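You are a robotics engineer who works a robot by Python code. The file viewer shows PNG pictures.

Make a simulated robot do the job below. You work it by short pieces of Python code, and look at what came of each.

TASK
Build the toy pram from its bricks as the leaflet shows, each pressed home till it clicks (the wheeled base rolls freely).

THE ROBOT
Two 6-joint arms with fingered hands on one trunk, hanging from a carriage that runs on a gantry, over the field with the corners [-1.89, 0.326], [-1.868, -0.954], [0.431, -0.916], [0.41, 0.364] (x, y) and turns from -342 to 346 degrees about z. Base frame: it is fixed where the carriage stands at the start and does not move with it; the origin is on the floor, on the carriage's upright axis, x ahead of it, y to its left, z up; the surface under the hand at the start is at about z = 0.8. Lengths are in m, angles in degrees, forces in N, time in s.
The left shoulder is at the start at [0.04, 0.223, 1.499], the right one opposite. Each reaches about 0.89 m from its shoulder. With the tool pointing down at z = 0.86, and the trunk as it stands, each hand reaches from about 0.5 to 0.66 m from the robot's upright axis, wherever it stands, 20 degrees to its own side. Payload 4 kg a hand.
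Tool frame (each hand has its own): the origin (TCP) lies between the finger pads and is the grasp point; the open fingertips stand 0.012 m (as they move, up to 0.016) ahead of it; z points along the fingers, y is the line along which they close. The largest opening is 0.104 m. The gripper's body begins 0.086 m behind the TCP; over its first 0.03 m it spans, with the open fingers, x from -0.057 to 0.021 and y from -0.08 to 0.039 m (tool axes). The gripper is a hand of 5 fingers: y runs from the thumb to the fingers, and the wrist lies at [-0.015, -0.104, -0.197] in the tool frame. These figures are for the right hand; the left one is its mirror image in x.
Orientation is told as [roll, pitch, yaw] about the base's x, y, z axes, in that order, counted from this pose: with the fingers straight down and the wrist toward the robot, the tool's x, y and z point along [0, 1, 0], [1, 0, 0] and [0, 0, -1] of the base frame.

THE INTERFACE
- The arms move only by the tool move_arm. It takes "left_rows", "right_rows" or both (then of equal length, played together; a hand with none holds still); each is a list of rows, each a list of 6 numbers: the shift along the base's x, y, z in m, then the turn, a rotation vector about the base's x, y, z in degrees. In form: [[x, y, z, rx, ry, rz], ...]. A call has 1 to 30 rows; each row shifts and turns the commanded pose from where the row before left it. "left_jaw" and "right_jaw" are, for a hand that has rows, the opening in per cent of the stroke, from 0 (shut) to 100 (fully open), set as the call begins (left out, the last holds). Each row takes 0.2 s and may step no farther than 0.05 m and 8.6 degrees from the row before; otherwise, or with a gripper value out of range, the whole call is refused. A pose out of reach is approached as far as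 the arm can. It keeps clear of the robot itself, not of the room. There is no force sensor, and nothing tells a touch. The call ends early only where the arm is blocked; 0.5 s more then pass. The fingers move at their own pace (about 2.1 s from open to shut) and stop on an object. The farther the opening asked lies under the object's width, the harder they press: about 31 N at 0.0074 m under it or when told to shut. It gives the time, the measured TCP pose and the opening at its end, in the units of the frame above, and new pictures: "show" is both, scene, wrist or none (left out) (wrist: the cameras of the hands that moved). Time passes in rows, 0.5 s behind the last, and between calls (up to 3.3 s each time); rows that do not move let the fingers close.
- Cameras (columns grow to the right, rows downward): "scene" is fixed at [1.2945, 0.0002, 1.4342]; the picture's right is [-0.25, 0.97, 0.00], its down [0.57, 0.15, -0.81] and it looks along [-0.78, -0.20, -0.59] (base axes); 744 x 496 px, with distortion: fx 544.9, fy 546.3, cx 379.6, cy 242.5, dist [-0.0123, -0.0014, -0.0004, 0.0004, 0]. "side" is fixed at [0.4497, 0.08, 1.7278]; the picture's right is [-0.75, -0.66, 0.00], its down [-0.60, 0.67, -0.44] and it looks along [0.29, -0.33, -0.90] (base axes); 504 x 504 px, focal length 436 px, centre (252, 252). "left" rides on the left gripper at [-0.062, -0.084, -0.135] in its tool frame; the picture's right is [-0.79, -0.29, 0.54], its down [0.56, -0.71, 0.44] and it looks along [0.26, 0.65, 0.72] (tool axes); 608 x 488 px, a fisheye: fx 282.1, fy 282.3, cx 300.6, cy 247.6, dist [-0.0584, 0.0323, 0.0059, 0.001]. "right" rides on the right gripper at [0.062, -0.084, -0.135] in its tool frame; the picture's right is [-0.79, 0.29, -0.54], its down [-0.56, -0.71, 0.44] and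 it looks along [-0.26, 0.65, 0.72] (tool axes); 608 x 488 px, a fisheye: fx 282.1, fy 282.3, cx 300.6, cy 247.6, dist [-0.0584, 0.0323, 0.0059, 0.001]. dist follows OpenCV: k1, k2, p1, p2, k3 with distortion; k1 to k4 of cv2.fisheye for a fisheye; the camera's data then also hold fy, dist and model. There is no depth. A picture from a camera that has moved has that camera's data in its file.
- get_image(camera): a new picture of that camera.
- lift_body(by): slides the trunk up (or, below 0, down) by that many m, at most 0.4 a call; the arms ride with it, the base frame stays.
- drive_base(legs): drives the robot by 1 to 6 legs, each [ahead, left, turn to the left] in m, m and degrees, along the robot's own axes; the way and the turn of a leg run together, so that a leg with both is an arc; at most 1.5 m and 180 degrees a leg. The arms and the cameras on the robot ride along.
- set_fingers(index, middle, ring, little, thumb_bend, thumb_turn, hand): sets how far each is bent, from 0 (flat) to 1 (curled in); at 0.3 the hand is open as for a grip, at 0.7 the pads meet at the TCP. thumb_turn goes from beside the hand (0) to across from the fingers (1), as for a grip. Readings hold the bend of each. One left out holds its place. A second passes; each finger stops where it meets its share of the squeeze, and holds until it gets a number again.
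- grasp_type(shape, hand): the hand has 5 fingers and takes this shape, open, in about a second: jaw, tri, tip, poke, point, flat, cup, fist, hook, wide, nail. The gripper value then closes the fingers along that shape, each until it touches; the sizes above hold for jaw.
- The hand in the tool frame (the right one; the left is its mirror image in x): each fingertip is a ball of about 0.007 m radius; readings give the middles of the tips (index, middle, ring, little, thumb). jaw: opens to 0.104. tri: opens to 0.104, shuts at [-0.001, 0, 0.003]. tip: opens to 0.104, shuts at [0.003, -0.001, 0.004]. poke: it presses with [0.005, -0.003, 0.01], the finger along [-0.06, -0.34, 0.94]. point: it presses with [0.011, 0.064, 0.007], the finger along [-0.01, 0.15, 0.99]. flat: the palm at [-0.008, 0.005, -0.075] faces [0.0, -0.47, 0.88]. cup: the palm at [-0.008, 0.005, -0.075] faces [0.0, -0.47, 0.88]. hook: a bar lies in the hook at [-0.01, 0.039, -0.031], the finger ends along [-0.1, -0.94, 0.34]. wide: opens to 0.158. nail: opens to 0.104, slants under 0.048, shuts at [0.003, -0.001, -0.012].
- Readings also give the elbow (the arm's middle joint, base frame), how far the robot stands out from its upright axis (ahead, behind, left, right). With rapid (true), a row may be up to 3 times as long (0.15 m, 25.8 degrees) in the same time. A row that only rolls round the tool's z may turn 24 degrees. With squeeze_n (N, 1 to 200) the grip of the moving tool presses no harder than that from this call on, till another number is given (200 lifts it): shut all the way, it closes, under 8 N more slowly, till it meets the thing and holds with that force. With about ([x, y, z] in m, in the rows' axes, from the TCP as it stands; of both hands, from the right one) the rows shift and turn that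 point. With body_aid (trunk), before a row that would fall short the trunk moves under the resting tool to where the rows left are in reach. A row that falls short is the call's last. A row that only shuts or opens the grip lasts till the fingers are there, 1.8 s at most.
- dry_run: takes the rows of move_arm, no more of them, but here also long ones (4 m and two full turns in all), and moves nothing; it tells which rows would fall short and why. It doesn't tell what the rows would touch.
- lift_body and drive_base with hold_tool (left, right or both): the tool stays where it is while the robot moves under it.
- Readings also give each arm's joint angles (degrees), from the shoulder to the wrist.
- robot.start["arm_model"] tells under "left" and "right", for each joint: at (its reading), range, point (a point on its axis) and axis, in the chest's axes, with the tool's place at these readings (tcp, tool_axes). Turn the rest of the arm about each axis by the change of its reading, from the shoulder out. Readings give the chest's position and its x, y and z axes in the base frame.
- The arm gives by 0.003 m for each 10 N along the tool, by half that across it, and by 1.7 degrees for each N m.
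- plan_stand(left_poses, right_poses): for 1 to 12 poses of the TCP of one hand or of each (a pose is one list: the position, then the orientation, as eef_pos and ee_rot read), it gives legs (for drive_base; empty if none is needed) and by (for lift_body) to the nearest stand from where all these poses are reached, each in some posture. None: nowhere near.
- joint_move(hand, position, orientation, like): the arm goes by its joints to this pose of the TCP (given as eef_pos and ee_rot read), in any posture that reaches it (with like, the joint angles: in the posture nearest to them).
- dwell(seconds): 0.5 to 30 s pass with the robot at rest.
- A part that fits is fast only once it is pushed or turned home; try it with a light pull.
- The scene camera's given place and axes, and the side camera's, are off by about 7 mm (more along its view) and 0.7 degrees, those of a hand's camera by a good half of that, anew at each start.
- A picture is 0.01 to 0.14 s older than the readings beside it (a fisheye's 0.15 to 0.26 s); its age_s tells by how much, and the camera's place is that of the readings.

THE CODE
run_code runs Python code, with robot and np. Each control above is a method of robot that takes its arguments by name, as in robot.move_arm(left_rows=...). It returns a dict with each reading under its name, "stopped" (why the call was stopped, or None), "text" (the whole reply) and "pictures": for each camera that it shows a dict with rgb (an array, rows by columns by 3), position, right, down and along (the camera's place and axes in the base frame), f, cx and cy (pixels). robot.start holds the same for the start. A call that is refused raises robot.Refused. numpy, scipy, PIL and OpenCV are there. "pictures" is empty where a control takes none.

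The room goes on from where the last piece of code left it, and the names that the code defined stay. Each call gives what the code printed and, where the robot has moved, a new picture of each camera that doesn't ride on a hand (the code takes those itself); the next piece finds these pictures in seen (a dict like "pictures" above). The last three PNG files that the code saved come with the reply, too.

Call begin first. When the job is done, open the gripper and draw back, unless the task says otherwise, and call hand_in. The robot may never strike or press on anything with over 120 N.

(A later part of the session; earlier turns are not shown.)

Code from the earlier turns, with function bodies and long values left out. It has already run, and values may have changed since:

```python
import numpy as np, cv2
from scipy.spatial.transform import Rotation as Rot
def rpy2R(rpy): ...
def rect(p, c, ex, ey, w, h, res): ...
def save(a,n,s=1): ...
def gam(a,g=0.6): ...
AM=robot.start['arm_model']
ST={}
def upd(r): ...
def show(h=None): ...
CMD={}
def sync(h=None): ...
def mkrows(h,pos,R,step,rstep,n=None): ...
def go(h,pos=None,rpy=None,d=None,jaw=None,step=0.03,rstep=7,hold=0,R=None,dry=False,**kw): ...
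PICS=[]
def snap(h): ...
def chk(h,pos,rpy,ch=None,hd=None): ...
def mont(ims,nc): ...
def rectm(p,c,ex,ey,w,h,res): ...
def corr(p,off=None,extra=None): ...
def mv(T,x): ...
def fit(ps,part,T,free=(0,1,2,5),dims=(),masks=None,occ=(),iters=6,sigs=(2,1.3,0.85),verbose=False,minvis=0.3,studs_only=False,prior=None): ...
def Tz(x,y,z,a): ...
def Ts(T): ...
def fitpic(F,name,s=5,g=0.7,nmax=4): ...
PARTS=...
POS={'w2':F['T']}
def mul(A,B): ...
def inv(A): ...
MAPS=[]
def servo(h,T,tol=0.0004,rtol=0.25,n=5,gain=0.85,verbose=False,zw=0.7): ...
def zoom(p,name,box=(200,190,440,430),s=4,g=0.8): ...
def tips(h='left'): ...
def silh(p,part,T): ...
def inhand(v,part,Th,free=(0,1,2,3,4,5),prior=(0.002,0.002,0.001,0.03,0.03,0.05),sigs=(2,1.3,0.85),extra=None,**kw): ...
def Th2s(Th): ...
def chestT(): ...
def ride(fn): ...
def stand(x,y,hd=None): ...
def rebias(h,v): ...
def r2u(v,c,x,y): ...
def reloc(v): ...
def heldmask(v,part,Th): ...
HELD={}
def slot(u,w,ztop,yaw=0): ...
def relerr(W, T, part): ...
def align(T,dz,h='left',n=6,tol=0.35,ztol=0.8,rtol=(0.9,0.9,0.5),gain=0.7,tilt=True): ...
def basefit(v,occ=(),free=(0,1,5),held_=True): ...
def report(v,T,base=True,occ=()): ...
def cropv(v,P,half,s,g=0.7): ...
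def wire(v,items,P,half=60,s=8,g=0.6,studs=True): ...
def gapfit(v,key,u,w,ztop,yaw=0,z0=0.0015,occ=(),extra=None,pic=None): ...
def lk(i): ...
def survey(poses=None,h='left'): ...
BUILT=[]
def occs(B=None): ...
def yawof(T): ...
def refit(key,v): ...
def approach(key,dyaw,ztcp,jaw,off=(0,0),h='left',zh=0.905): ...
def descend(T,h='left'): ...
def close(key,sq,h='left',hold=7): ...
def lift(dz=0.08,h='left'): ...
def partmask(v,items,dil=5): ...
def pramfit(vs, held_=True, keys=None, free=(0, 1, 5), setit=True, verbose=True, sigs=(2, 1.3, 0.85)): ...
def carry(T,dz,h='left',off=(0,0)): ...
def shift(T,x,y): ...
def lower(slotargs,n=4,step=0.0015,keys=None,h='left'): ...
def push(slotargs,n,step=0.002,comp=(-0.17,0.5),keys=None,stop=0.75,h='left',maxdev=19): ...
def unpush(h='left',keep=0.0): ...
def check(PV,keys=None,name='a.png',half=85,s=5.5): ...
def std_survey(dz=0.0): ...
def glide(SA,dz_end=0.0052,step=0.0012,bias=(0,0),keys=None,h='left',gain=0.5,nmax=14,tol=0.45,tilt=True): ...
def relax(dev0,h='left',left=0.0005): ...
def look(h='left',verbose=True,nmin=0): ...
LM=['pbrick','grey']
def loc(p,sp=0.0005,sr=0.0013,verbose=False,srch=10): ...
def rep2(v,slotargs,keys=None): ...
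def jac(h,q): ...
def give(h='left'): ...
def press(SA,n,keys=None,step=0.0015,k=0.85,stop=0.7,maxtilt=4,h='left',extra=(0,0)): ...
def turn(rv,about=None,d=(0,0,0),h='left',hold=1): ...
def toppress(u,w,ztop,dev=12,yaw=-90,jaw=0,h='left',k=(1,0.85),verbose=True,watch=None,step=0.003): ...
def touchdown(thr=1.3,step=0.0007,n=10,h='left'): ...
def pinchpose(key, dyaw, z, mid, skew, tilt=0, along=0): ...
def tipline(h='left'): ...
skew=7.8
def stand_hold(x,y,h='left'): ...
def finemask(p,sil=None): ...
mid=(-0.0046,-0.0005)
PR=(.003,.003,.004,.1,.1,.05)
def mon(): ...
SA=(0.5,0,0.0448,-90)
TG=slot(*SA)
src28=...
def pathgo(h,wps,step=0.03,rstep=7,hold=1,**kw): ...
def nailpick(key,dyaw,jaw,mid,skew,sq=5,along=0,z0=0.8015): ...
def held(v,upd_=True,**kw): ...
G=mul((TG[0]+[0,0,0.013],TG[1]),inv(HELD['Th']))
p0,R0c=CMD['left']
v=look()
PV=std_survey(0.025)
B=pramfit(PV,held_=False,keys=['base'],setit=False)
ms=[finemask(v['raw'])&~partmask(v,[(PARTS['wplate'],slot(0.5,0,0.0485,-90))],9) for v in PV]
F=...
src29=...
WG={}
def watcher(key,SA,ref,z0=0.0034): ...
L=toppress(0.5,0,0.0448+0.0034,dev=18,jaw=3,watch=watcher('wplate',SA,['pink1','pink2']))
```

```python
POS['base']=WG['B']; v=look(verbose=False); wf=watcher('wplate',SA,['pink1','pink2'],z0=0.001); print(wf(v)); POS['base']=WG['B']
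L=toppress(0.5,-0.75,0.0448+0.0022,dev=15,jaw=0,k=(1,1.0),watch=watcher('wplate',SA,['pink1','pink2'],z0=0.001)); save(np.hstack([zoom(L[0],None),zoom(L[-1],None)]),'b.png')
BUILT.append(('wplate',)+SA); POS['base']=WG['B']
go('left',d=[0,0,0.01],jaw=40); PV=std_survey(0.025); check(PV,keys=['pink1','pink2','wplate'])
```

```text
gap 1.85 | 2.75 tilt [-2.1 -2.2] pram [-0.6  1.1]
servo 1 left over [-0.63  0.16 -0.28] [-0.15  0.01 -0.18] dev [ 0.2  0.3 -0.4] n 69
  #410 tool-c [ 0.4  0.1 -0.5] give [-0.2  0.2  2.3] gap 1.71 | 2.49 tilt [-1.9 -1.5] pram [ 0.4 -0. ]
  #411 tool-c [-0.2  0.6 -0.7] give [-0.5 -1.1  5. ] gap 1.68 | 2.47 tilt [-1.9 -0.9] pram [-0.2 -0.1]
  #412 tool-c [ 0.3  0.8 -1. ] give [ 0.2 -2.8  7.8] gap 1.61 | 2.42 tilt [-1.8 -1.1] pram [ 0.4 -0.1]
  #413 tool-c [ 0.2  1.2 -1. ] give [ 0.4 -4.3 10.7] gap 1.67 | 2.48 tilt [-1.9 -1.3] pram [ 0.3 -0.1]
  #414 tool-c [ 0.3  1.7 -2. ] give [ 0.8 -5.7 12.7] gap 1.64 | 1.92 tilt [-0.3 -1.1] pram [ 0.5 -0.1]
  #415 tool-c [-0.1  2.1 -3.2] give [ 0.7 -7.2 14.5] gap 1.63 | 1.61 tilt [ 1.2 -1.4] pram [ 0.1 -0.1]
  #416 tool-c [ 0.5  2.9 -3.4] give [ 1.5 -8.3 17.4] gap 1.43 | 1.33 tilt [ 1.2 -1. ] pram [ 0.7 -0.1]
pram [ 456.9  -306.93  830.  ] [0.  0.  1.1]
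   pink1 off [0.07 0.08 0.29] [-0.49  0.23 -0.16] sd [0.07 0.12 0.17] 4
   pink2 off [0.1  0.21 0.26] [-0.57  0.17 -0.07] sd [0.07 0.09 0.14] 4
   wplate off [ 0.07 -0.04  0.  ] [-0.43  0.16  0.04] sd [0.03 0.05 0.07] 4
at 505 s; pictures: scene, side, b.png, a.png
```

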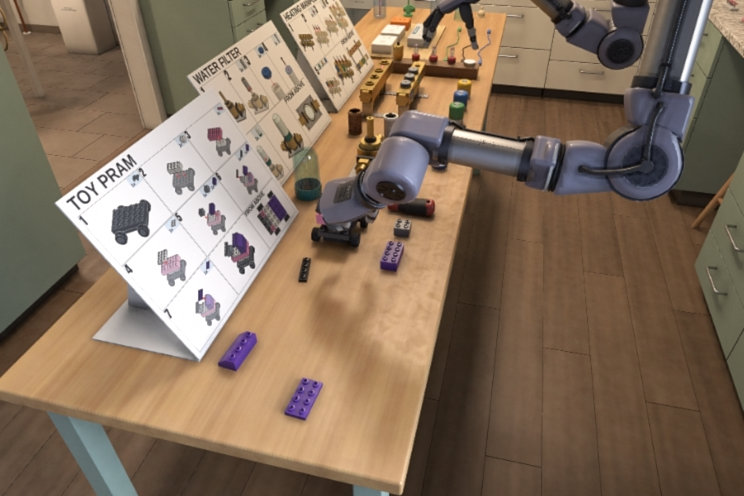

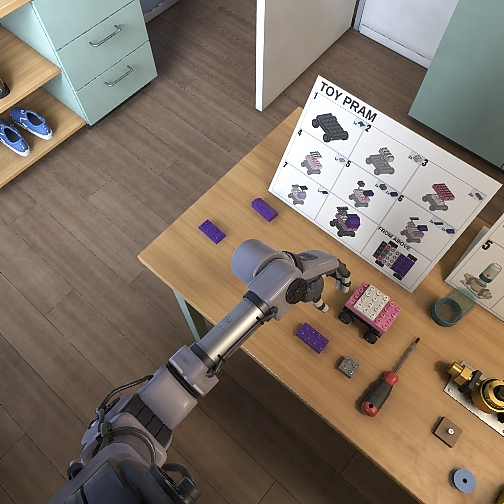

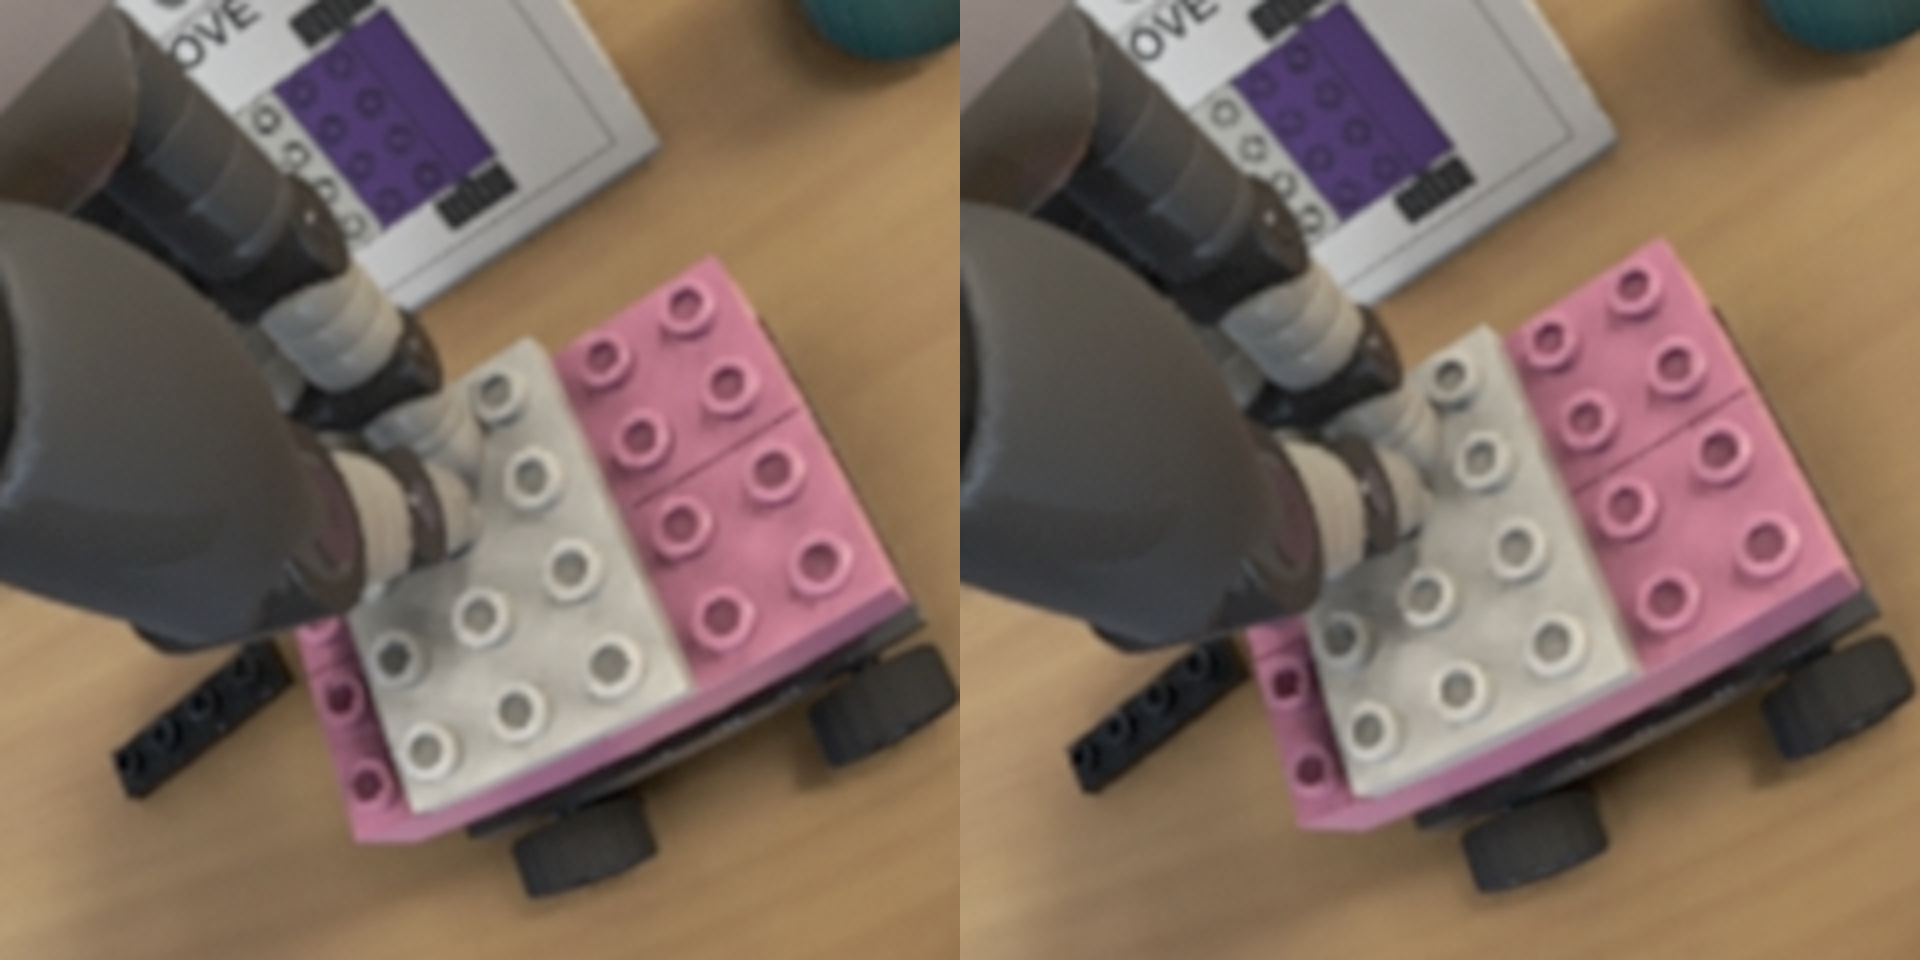

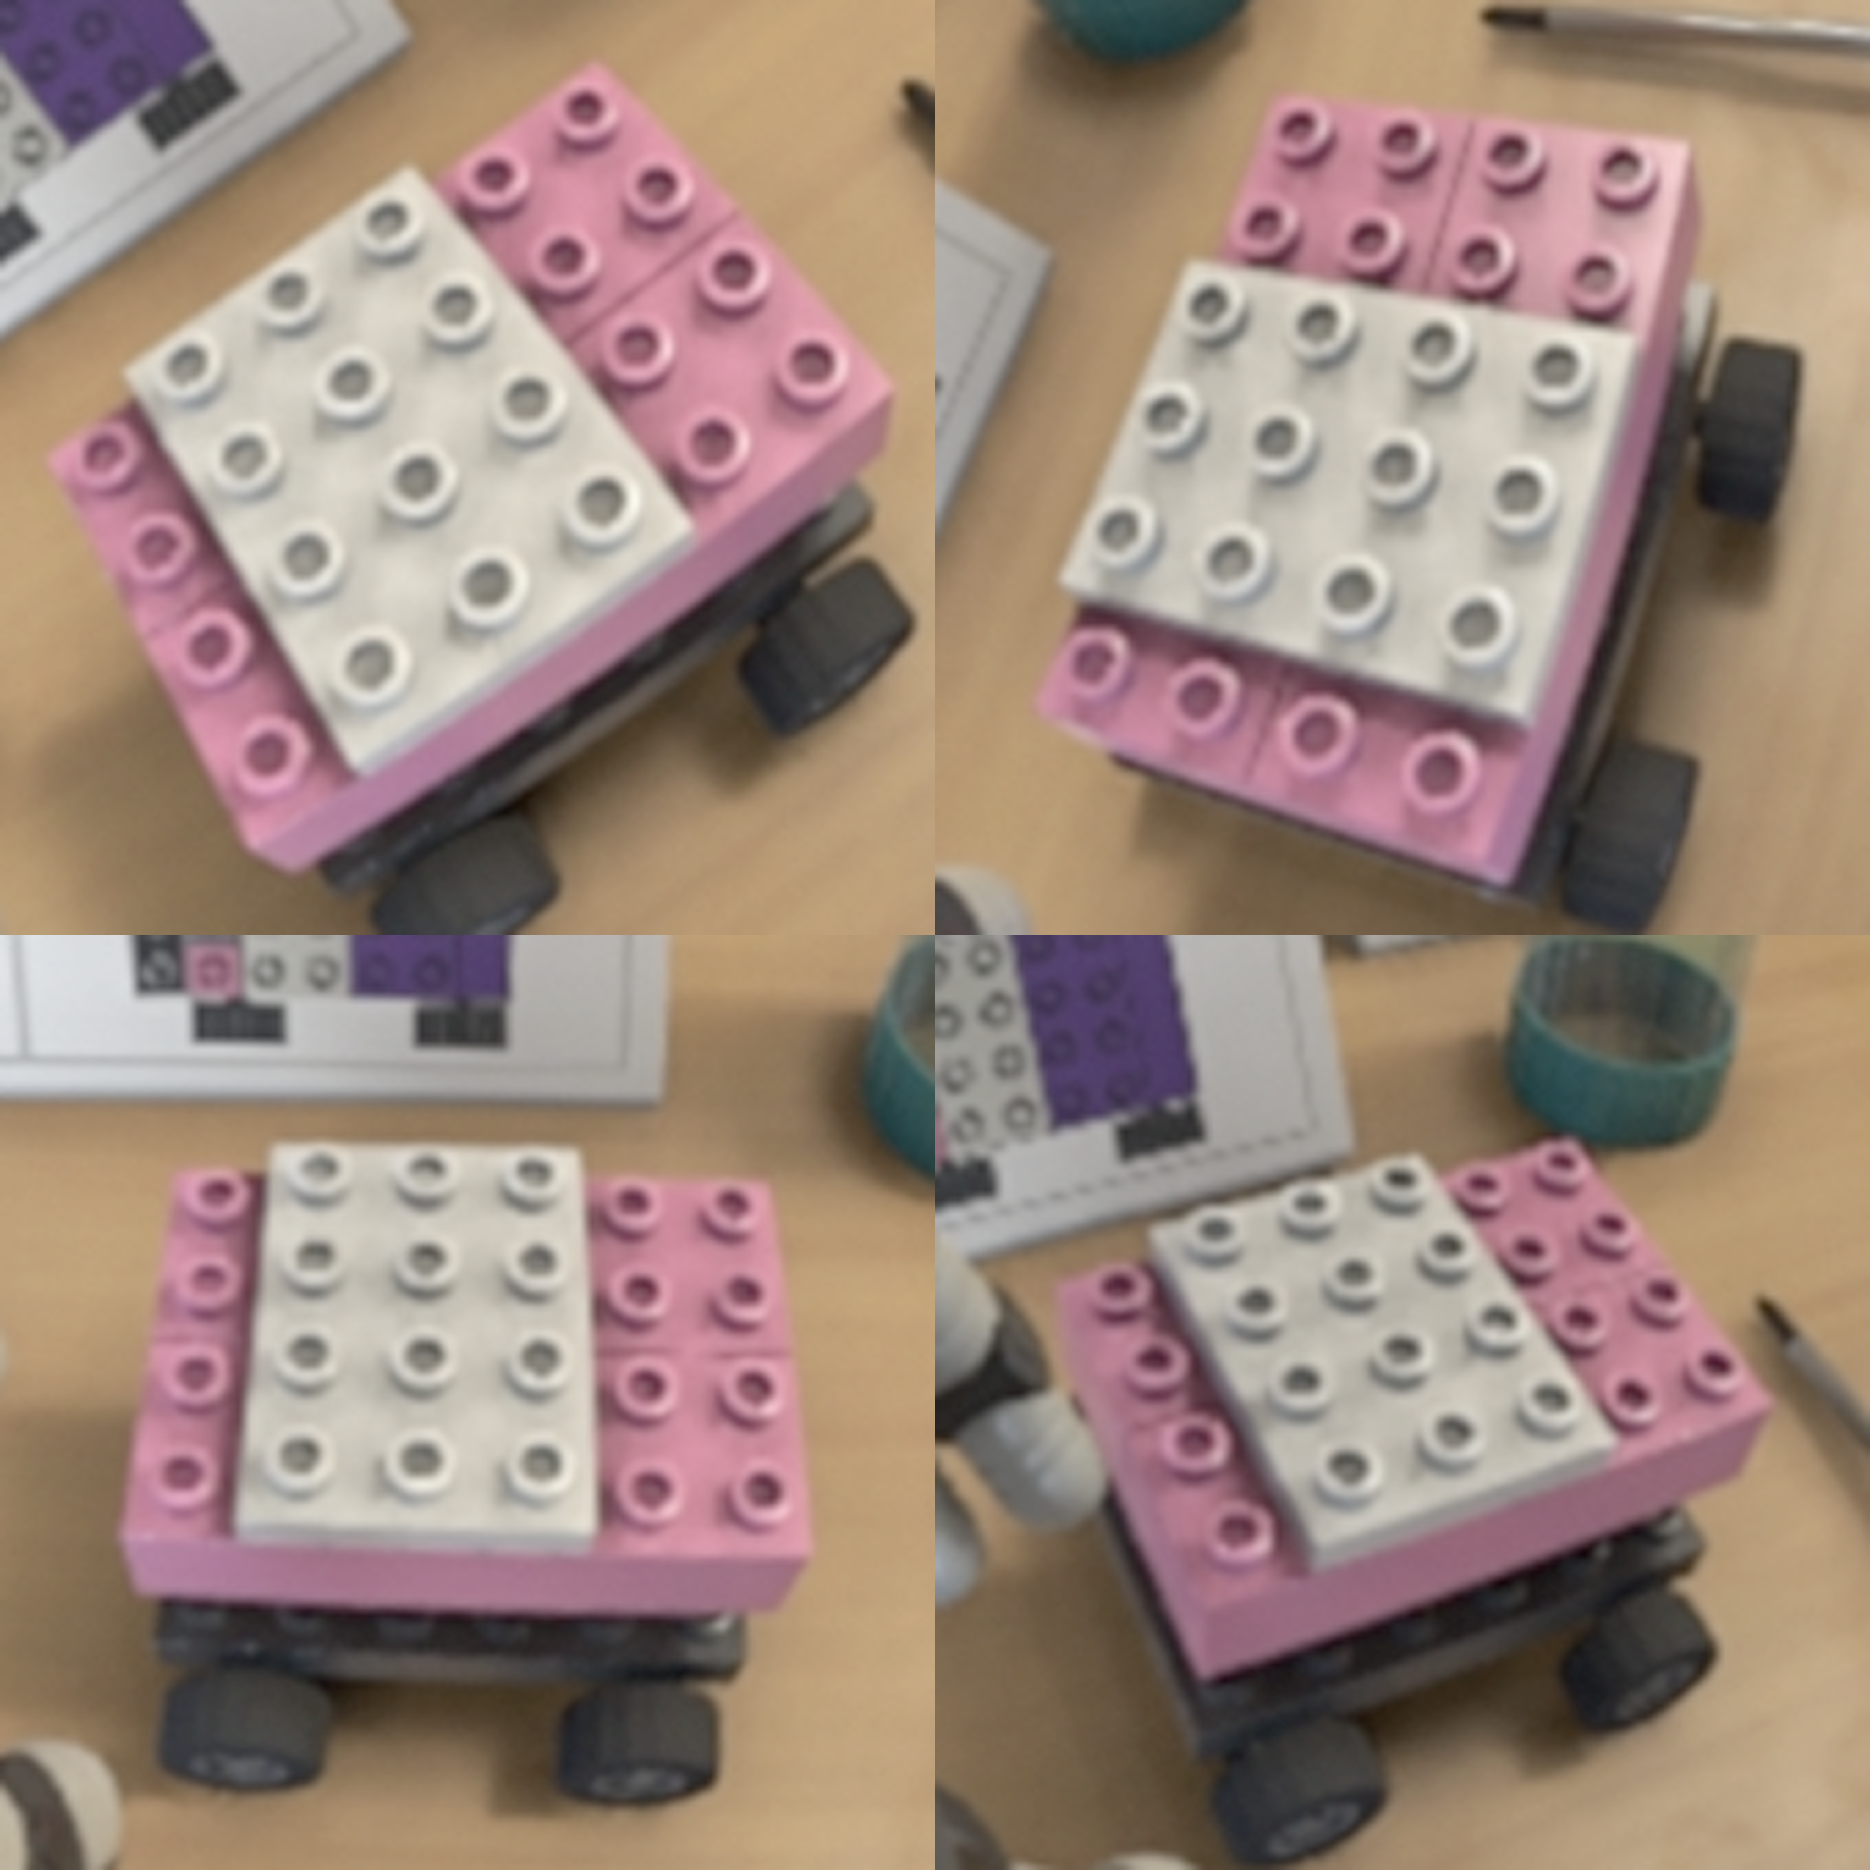

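```python
import os, inspect
v=look()
sc=snap('scene'); sd=snap('side')
save(np.hstack([gam(sc['rgb'],0.8),np.pad(gam(sd['rgb'],0.8),((0,0),(0,0),(0,0)))[:496]]),'a.png',1.3)
save(gam(v['rgb'],0.8),'b.png',1.6)
for m in MAPS: print(m['c'],m['ex'],m['ey'],m['W'],m['H'],m['G'].shape)
print(sorted(os.listdir('pics'))[:10])
show()
```

```text
#421 n=139 tool [ 531.7 -253.1  899.4] [-29.74   0.18 -89.62] dev [ 1.1  0.9 -0.6] [ 0.18 -0.26  0.38] w 0.0418
[ 0.62200171 -0.48714836  0.93191408] [-0.99993356 -0.01152744  0.        ] [-0.00577679  0.50110092 -0.86536957] 0.42 0.3 (600, 840)
[ 0.22062939 -0.55110193  0.90080161] [-0.99973614 -0.02297056  0.        ] [-0.01149698  0.50037721 -0.86573118] 0.32 0.3 (600, 640)
['000_left.json', '000_left.png', '000_right.json', '000_right.png', '000_scene.json', '000_scene.png', '000_side.json', '000_side.png', '001_scene.json', '001_scene.png']
left [0.5322, -0.253, 0.8987] [-29.8, 0.3, -89.9] w 0.0418 tri q [-3.8, 21.1, 0.0, 98.3, 47.0, -54.9, 6.5]
right [-0.0443, -0.1776, 1.0365] [0.0, 0.0, -90.2] w 0.1036 jaw q [-7.5, 7.3, 0.0, 133.4, 5.5, -88.7, 4.6]
chest [0.2484, 0.2202, 1.419] [0.2495, 0.2216, -90.7] t 504.5
at 505 s; pictures: a.png, b.png
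```

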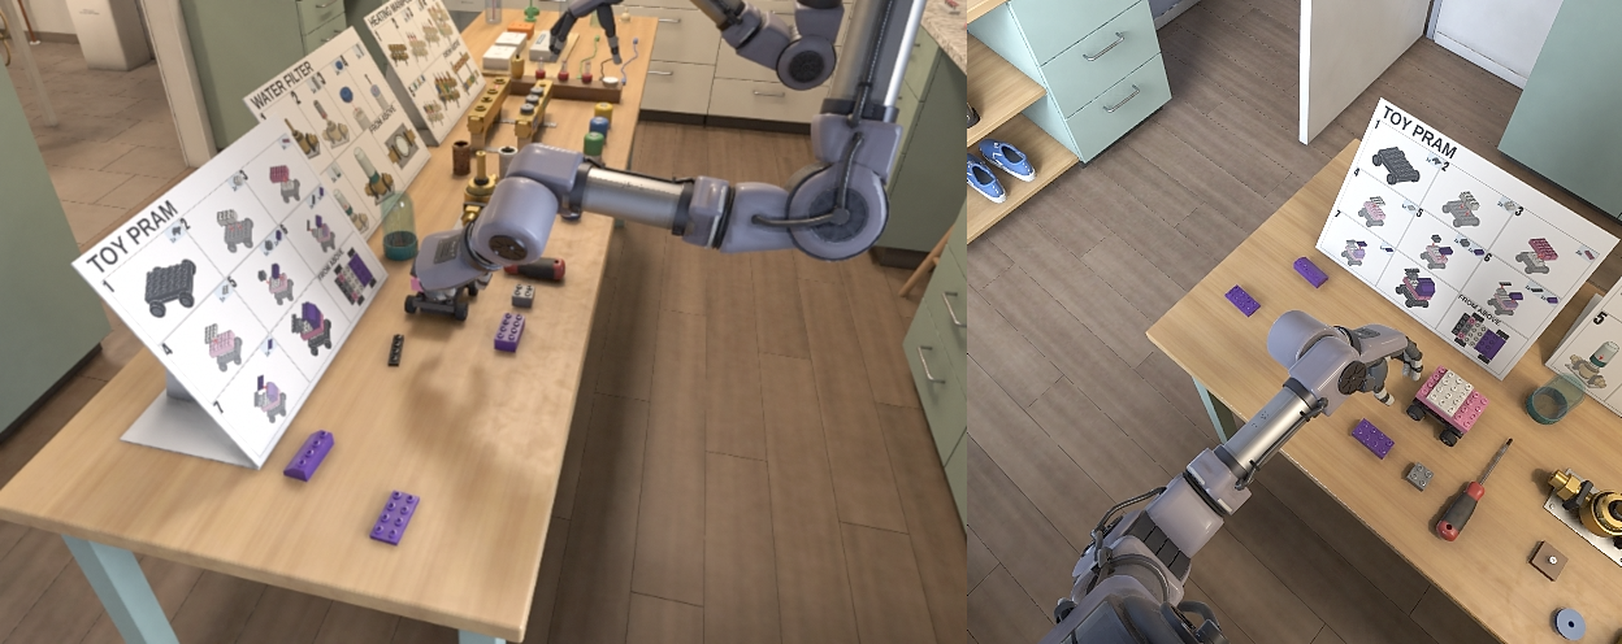

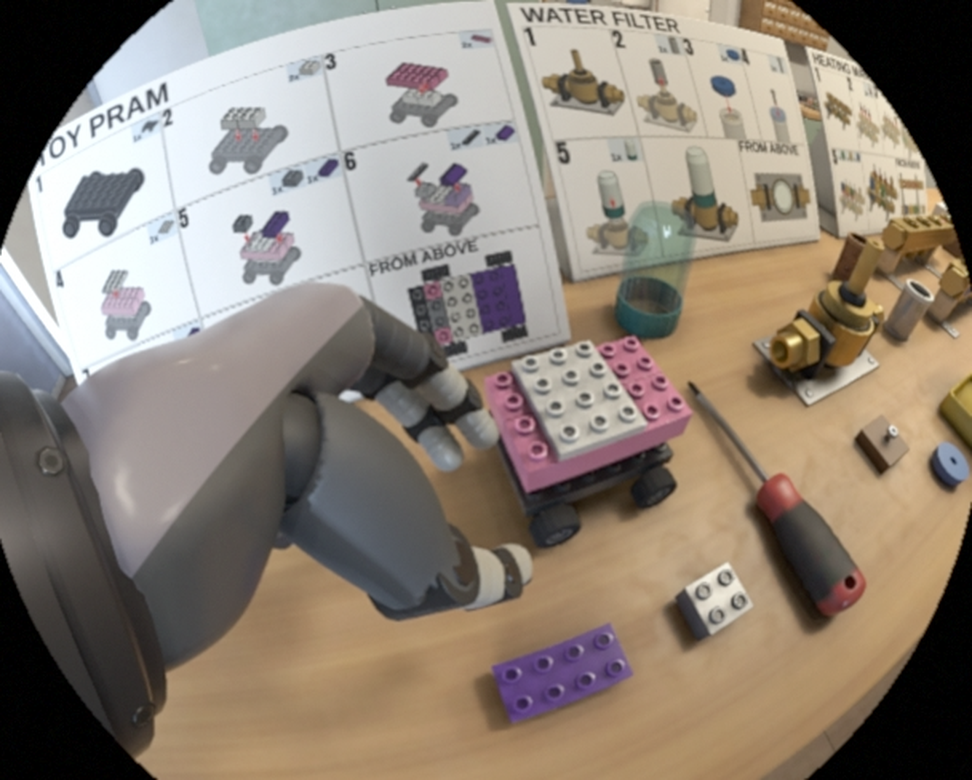

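```python
mp=MAPS[0]; c,ex,ey=mp['c'],mp['ex'],mp['ey']
save(np.clip(mp['G'],0,255).astype(np.uint8),'c.png',1.5)
def bestview(P,w,h,res=0.00014,nb=12):
    sc_=[]
    n=np.cross(ex,ey)
    for p in PICS:
        if p['cam']!='left': continue
        d=np.array(p['position'])-P; L=np.linalg.norm(d); 
        m=rectm(corr(p),P,ex,ey,w,h,0.004)
        if m.all(): sc_.append((abs(d@n)/L**2,p['id']))
    sc_.sort(reverse=True); ims=[rect(loc(PICS[i]),P,ex,ey,w,h,res).astype(float) for s,i in sc_[:nb]]
    a=np.median(ims,0).astype(np.float32); a=a+1.5*(a-cv2.GaussianBlur(a,(0,0),4))
    return np.clip(a,0,255).astype(np.uint8)
cells=[bestview(c+ex*x+ey*y,0.11,0.085,nb=6) for x,y in((0.0,0.02),(0.13,0.02),(-0.13,0.10),(0.0,0.10),(0.13,0.10))]
save(mont(cells[:2],2),'a.png'); save(mont(cells[2:],2),'b.png')
```

```text
at 505 s; pictures: c.png, a.png, b.png
```

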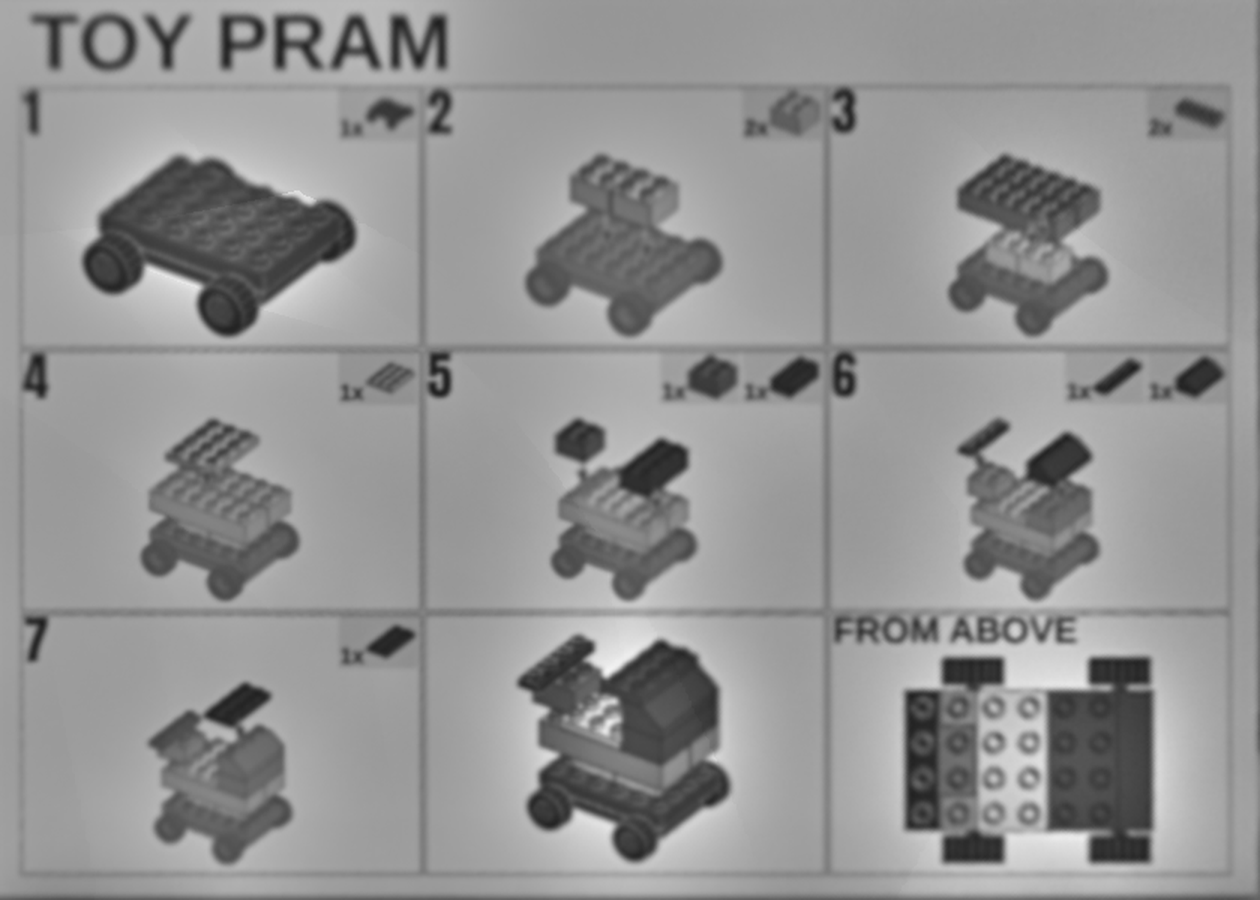

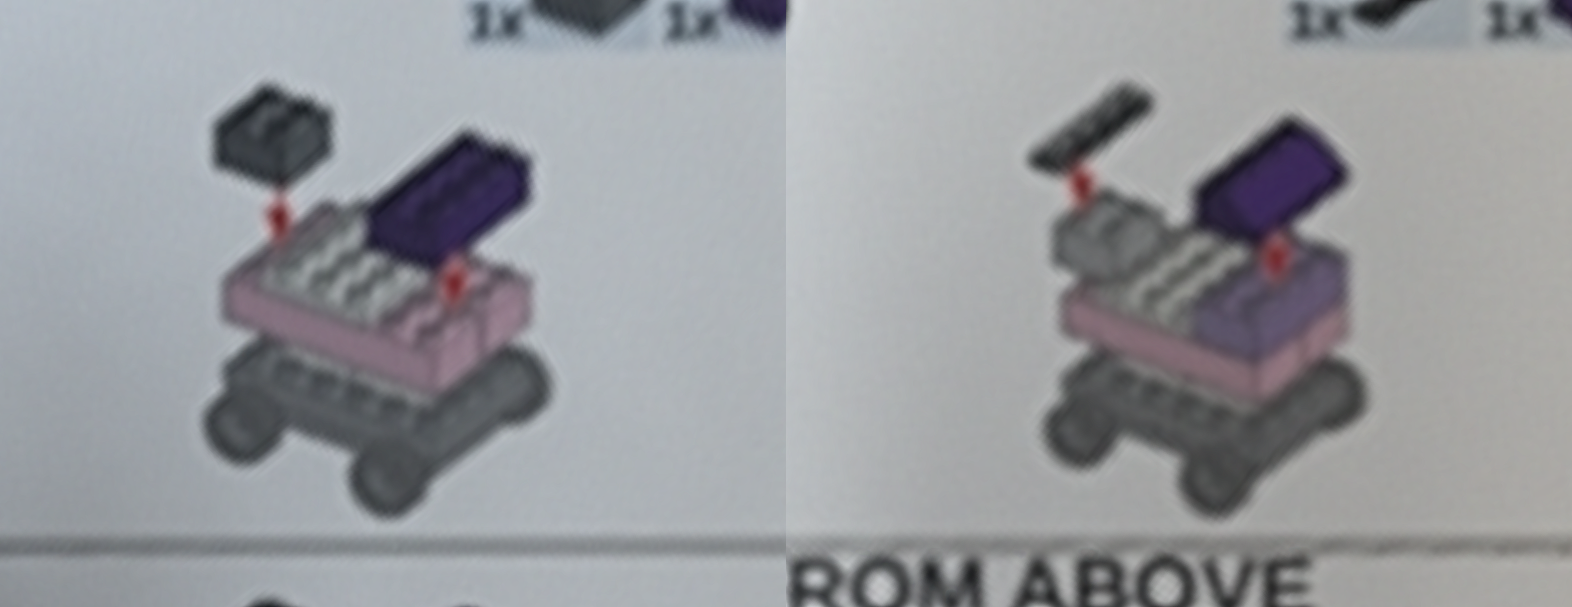

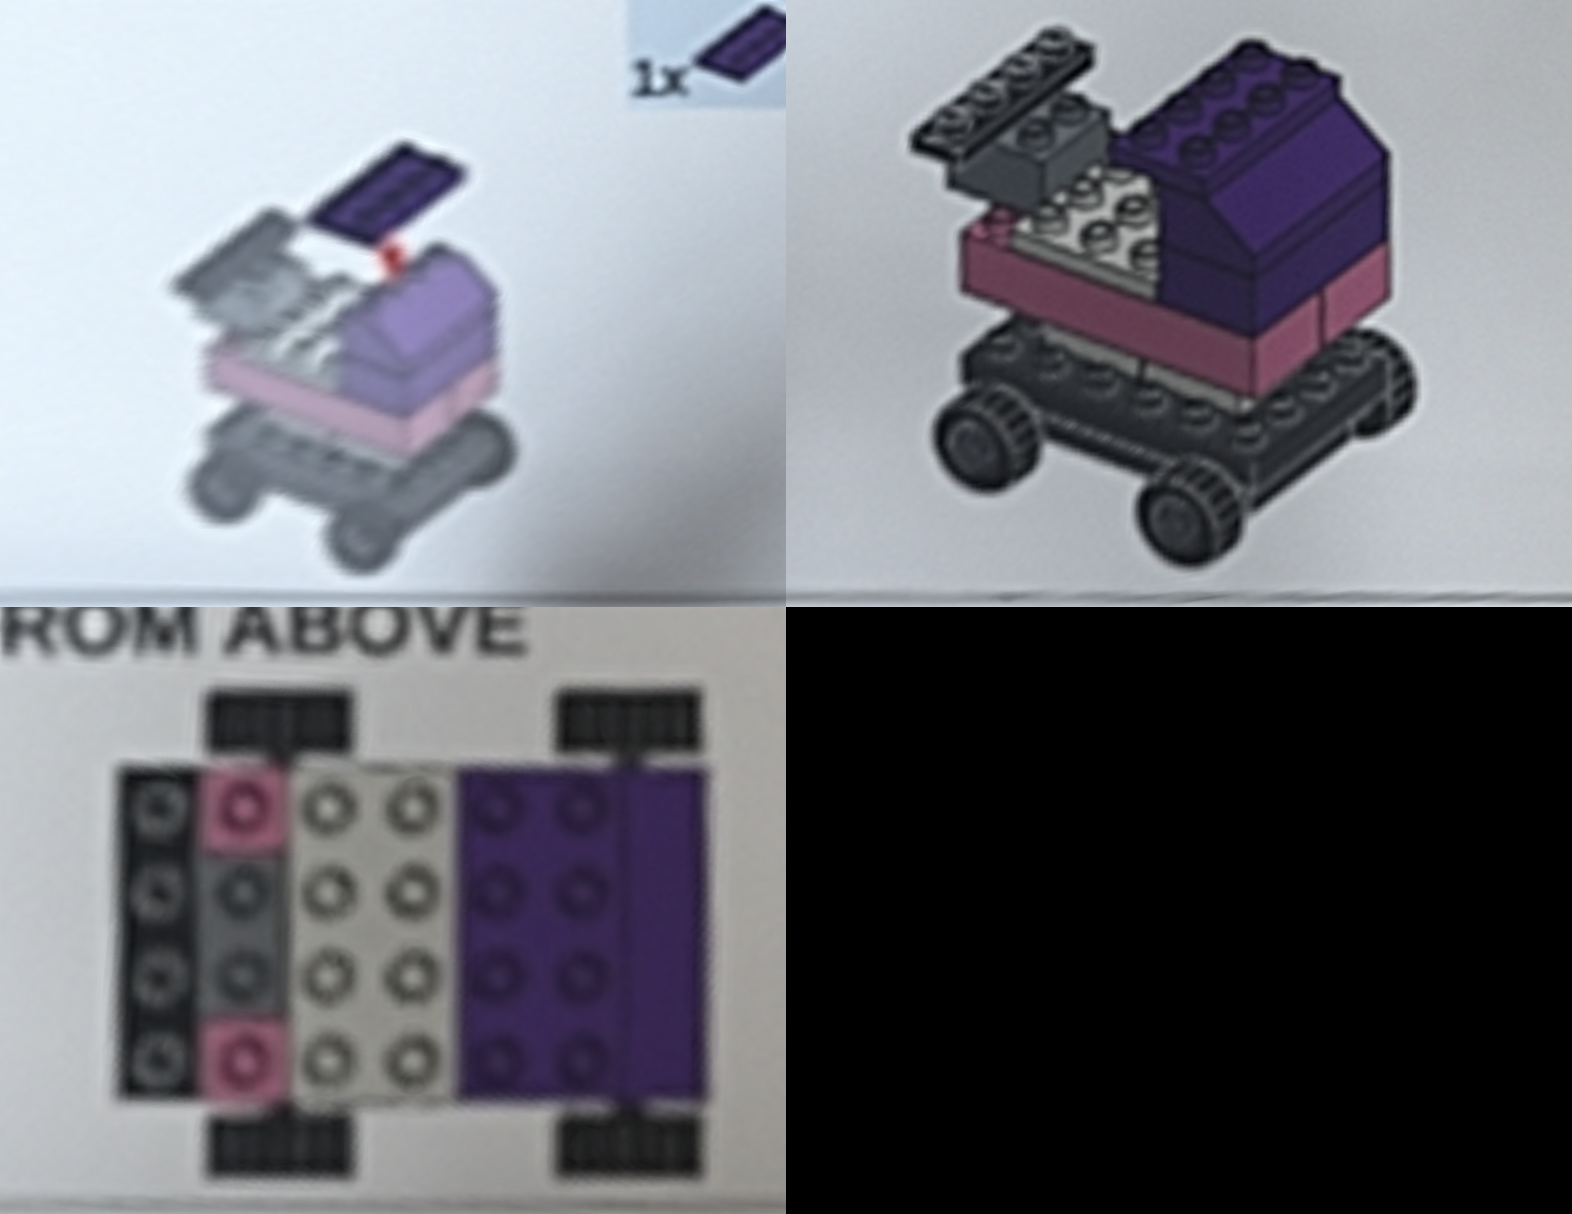

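```python
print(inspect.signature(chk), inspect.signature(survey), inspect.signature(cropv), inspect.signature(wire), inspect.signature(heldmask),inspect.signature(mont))
for cx in (0.16,0.20,0.24,0.30):
    ch=np.array([cx,0.22,1.42])
    print(cx)
    for nm,p,r in (('pick180',[0.515,-0.186,0.815],[0,0,180]),('pick0',[0.515,-0.186,0.815],[0,0,0]),('place',[0.428,-0.307,0.886],[0,0,-90]),('above',[0.428,-0.307,0.93],[0,0,-90])):
        print('  ',nm,chk('left',p,r,ch,-90.6))
print(AM['left']['range'])
```

```text
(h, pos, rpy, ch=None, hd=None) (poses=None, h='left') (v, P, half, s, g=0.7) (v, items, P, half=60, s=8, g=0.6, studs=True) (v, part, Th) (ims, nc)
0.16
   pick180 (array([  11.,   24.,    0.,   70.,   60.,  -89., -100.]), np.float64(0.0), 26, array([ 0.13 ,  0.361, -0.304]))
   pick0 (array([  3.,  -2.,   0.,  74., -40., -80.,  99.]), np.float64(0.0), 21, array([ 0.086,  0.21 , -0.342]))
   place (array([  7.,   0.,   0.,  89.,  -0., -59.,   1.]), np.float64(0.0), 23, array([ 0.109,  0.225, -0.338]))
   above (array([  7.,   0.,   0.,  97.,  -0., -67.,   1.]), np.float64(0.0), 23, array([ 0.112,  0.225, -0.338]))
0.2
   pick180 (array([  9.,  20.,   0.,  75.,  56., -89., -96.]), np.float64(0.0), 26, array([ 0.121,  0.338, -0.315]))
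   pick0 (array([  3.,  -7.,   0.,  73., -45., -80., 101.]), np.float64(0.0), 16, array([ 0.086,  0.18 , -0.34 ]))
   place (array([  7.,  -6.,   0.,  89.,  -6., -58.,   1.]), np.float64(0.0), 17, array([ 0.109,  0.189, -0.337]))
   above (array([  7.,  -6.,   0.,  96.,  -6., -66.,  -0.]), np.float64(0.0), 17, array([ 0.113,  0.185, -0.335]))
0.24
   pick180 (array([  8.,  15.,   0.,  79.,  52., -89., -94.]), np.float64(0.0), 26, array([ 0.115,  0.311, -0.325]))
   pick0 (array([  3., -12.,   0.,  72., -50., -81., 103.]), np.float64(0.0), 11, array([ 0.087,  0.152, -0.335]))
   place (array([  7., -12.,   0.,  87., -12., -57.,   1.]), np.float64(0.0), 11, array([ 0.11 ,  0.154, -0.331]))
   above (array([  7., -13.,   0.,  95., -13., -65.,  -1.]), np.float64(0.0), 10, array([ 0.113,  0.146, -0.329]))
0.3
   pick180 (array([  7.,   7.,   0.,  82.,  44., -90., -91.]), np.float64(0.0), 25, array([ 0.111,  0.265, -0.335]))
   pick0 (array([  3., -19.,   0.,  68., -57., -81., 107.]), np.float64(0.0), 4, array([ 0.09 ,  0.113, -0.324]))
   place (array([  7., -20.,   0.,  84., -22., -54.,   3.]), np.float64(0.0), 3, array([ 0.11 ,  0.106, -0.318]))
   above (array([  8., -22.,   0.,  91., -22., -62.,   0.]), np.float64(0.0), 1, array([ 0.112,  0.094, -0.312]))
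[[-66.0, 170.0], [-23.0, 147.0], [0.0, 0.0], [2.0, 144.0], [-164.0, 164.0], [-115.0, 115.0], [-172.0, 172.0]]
at 505 s; pictures: none, as the robot has not moved
```

```python
pr=snap('right'); save(gam(pr['rgb'],0.8),'c.png',1.2)
go('left',[0.53,-0.22,0.95],[0,0,-90],jaw=78)
stand(0.19,0.22)
LM[:]=['grey']
go('left',[0.50,-0.20,0.95],[0,0,-135]); 
T=approach('pbrick',180,0.8145,78,off=(0,0)); v=look(); tips(); zoom(v,'a.png'); save(gam(v['rgb'],0.8),'b.png',1.4); print(T)
```

```text
chest [0.1931, 0.2208, 1.4193] [0.1917, 0.2192, -90.4]
#425 n=119 tool [ 514.7 -185.7  905.2] [   0.2    -0.22 -179.15] dev [-0.5  0.   0.2] [-0.2   0.22  0.21] w 0.0809
#426 n=4 tool [ 514.2 -183.3  848.4] [  -0.53    0.14 -179.32] dev [-0.9  2.4 -1.1] [ 0.53 -0.13  0.04] w 0.0809
refit pbrick [ 515.2  -185.11  816.7 ] [0.   0.   0.74] shift [0.04 0.61 0.  ]
servo 2 left over [-0.13 -0.22 -1.2 ] [ 0.14 -0.03  0.  ] dev [ 1.4  1.1 -0.4] n 1
#430 n=1 tool [ 515.3 -184.9  835.7] [   0.14   -0.03 -179.26] dev [ 1.4  1.1 -0.4] [ 0.14 -0.17  0.06] w 0.0809
left tips [[-9.3, 46.5, 4.1], [9.8, 46.9, 4.9], [-0.1, -49.9, 2.3]] w 0.0809 bend [0.39, 0.39, 0.95, 0.96, 0.39, 0.99]
(array([ 0.51520127, -0.18510917,  0.8145    ]), array([[ 0.01287765, -0.99991708,  0.        ],
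       [-0.99991708, -0.01287765,  0.        ],
       [ 0.        ,  0.        , -1.        ]]))
at 514 s; pictures: scene, side, c.png, a.png, b.png
```

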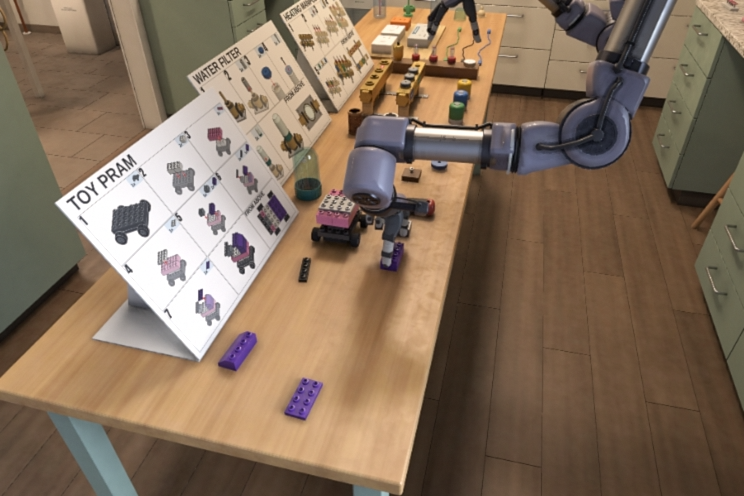

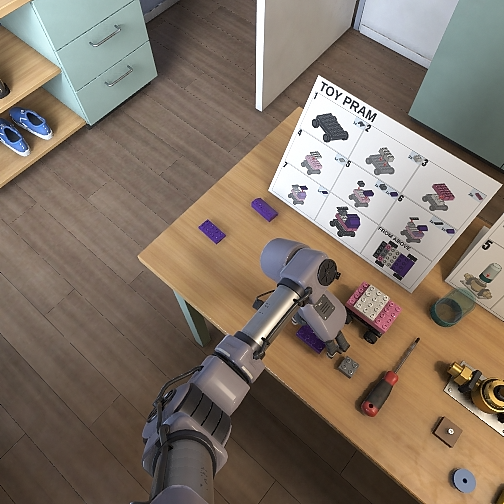

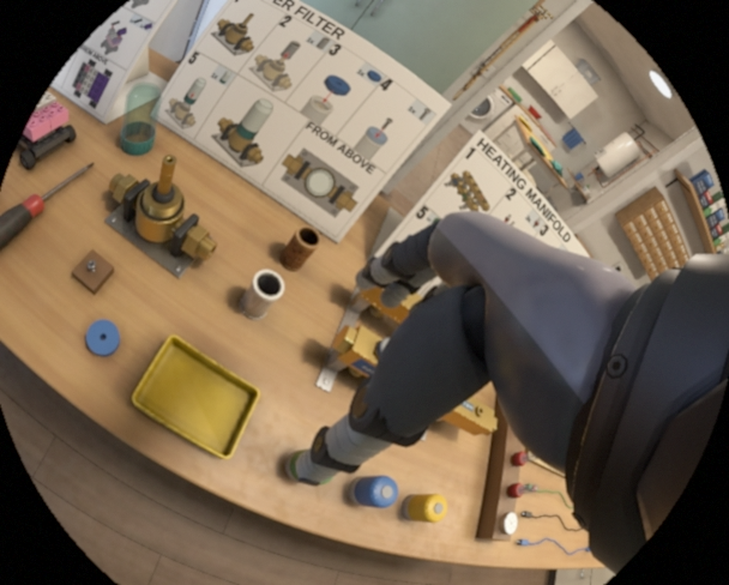

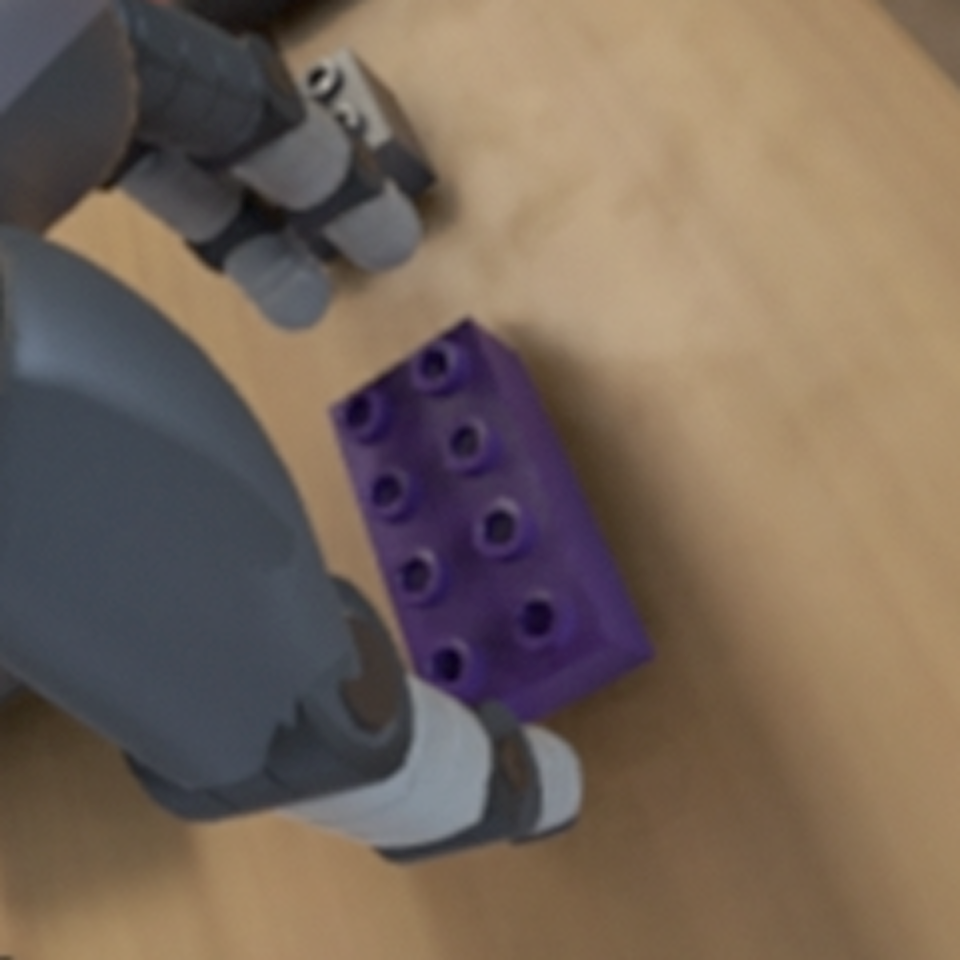

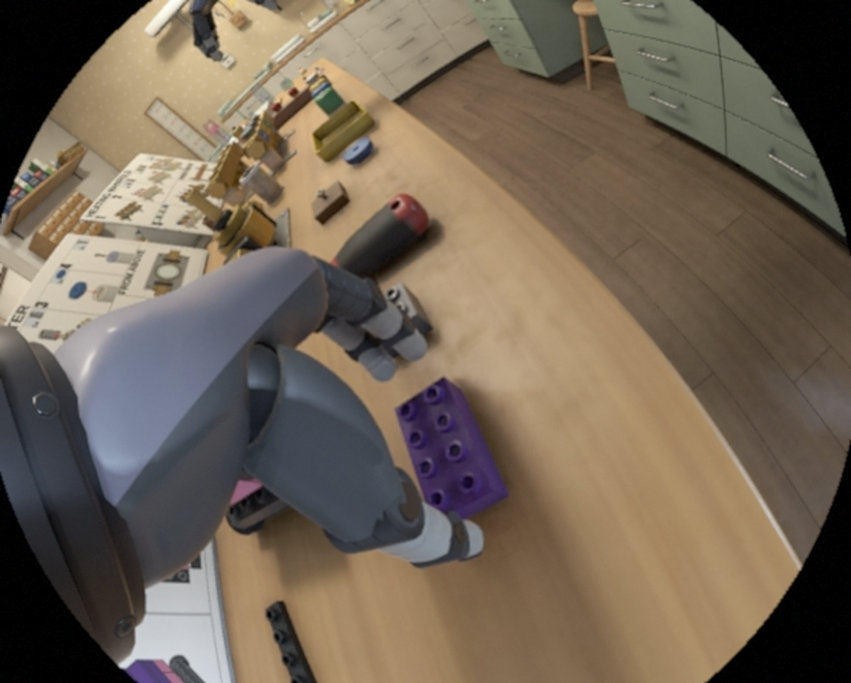

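```python
refit('pbrick',v)
R=rpy2R([0,0,yawof(POS['pbrick'])+180]); c=POS['pbrick'][0]+R@np.array([0.002,0,0]); T=(np.array([c[0],c[1],0.8150]),R)
go('left',d=T[0]-v['tool'][0],step=0.006,hold=1); v=look()
v=close('pbrick',25); a=zoom(v,None,s=3)
v=lift(0.115); b=zoom(v,None,s=3); save(np.hstack([a,b]),'a.png'); fitpic(HELD['F'],'b.png')
```

```text
refit pbrick [ 515.31 -185.88  816.7 ] [0.   0.   0.65] shift [ 0.11 -0.77  0.  ]
#431 n=0 tool [ 513.4 -187.2  813.2] [   0.01   -0.17 -179.25] dev [-0.5  1.8 -2.3] [ 0.26 -0.04  0.07] w 0.0809
#432 n=1 tool [ 513.6 -187.2  813.5] [   0.08   -0.1  -179.27] dev [-0.3  1.8 -1.9] [ 0.2  -0.11  0.05] w 0.0519
left tips [[-9.1, 35.6, 3.4], [10.1, 36.7, 3.6], [1.1, -36.1, 2.7]] w 0.0519 bend [0.48, 0.48, 1.0, 1.0, 0.55, 1.0]
before [-1.33 -1.76 -3.18] [  0.08  -0.1  179.92]
after [-1.92  0.69 -3.23] [ -0.47  -0.39 179.91]
#433 n=1 tool [ 512.5 -187.6  833.4] [   0.2    -0.04 -179.24] dev [-1.3  1.4 -2. ] [ 0.07 -0.17  0.08] w 0.052
lifted [-1.45  1.3  -2.3 ] [ -0.82   0.24 179.84]
at 520 s; pictures: scene, side, a.png, b.png
```

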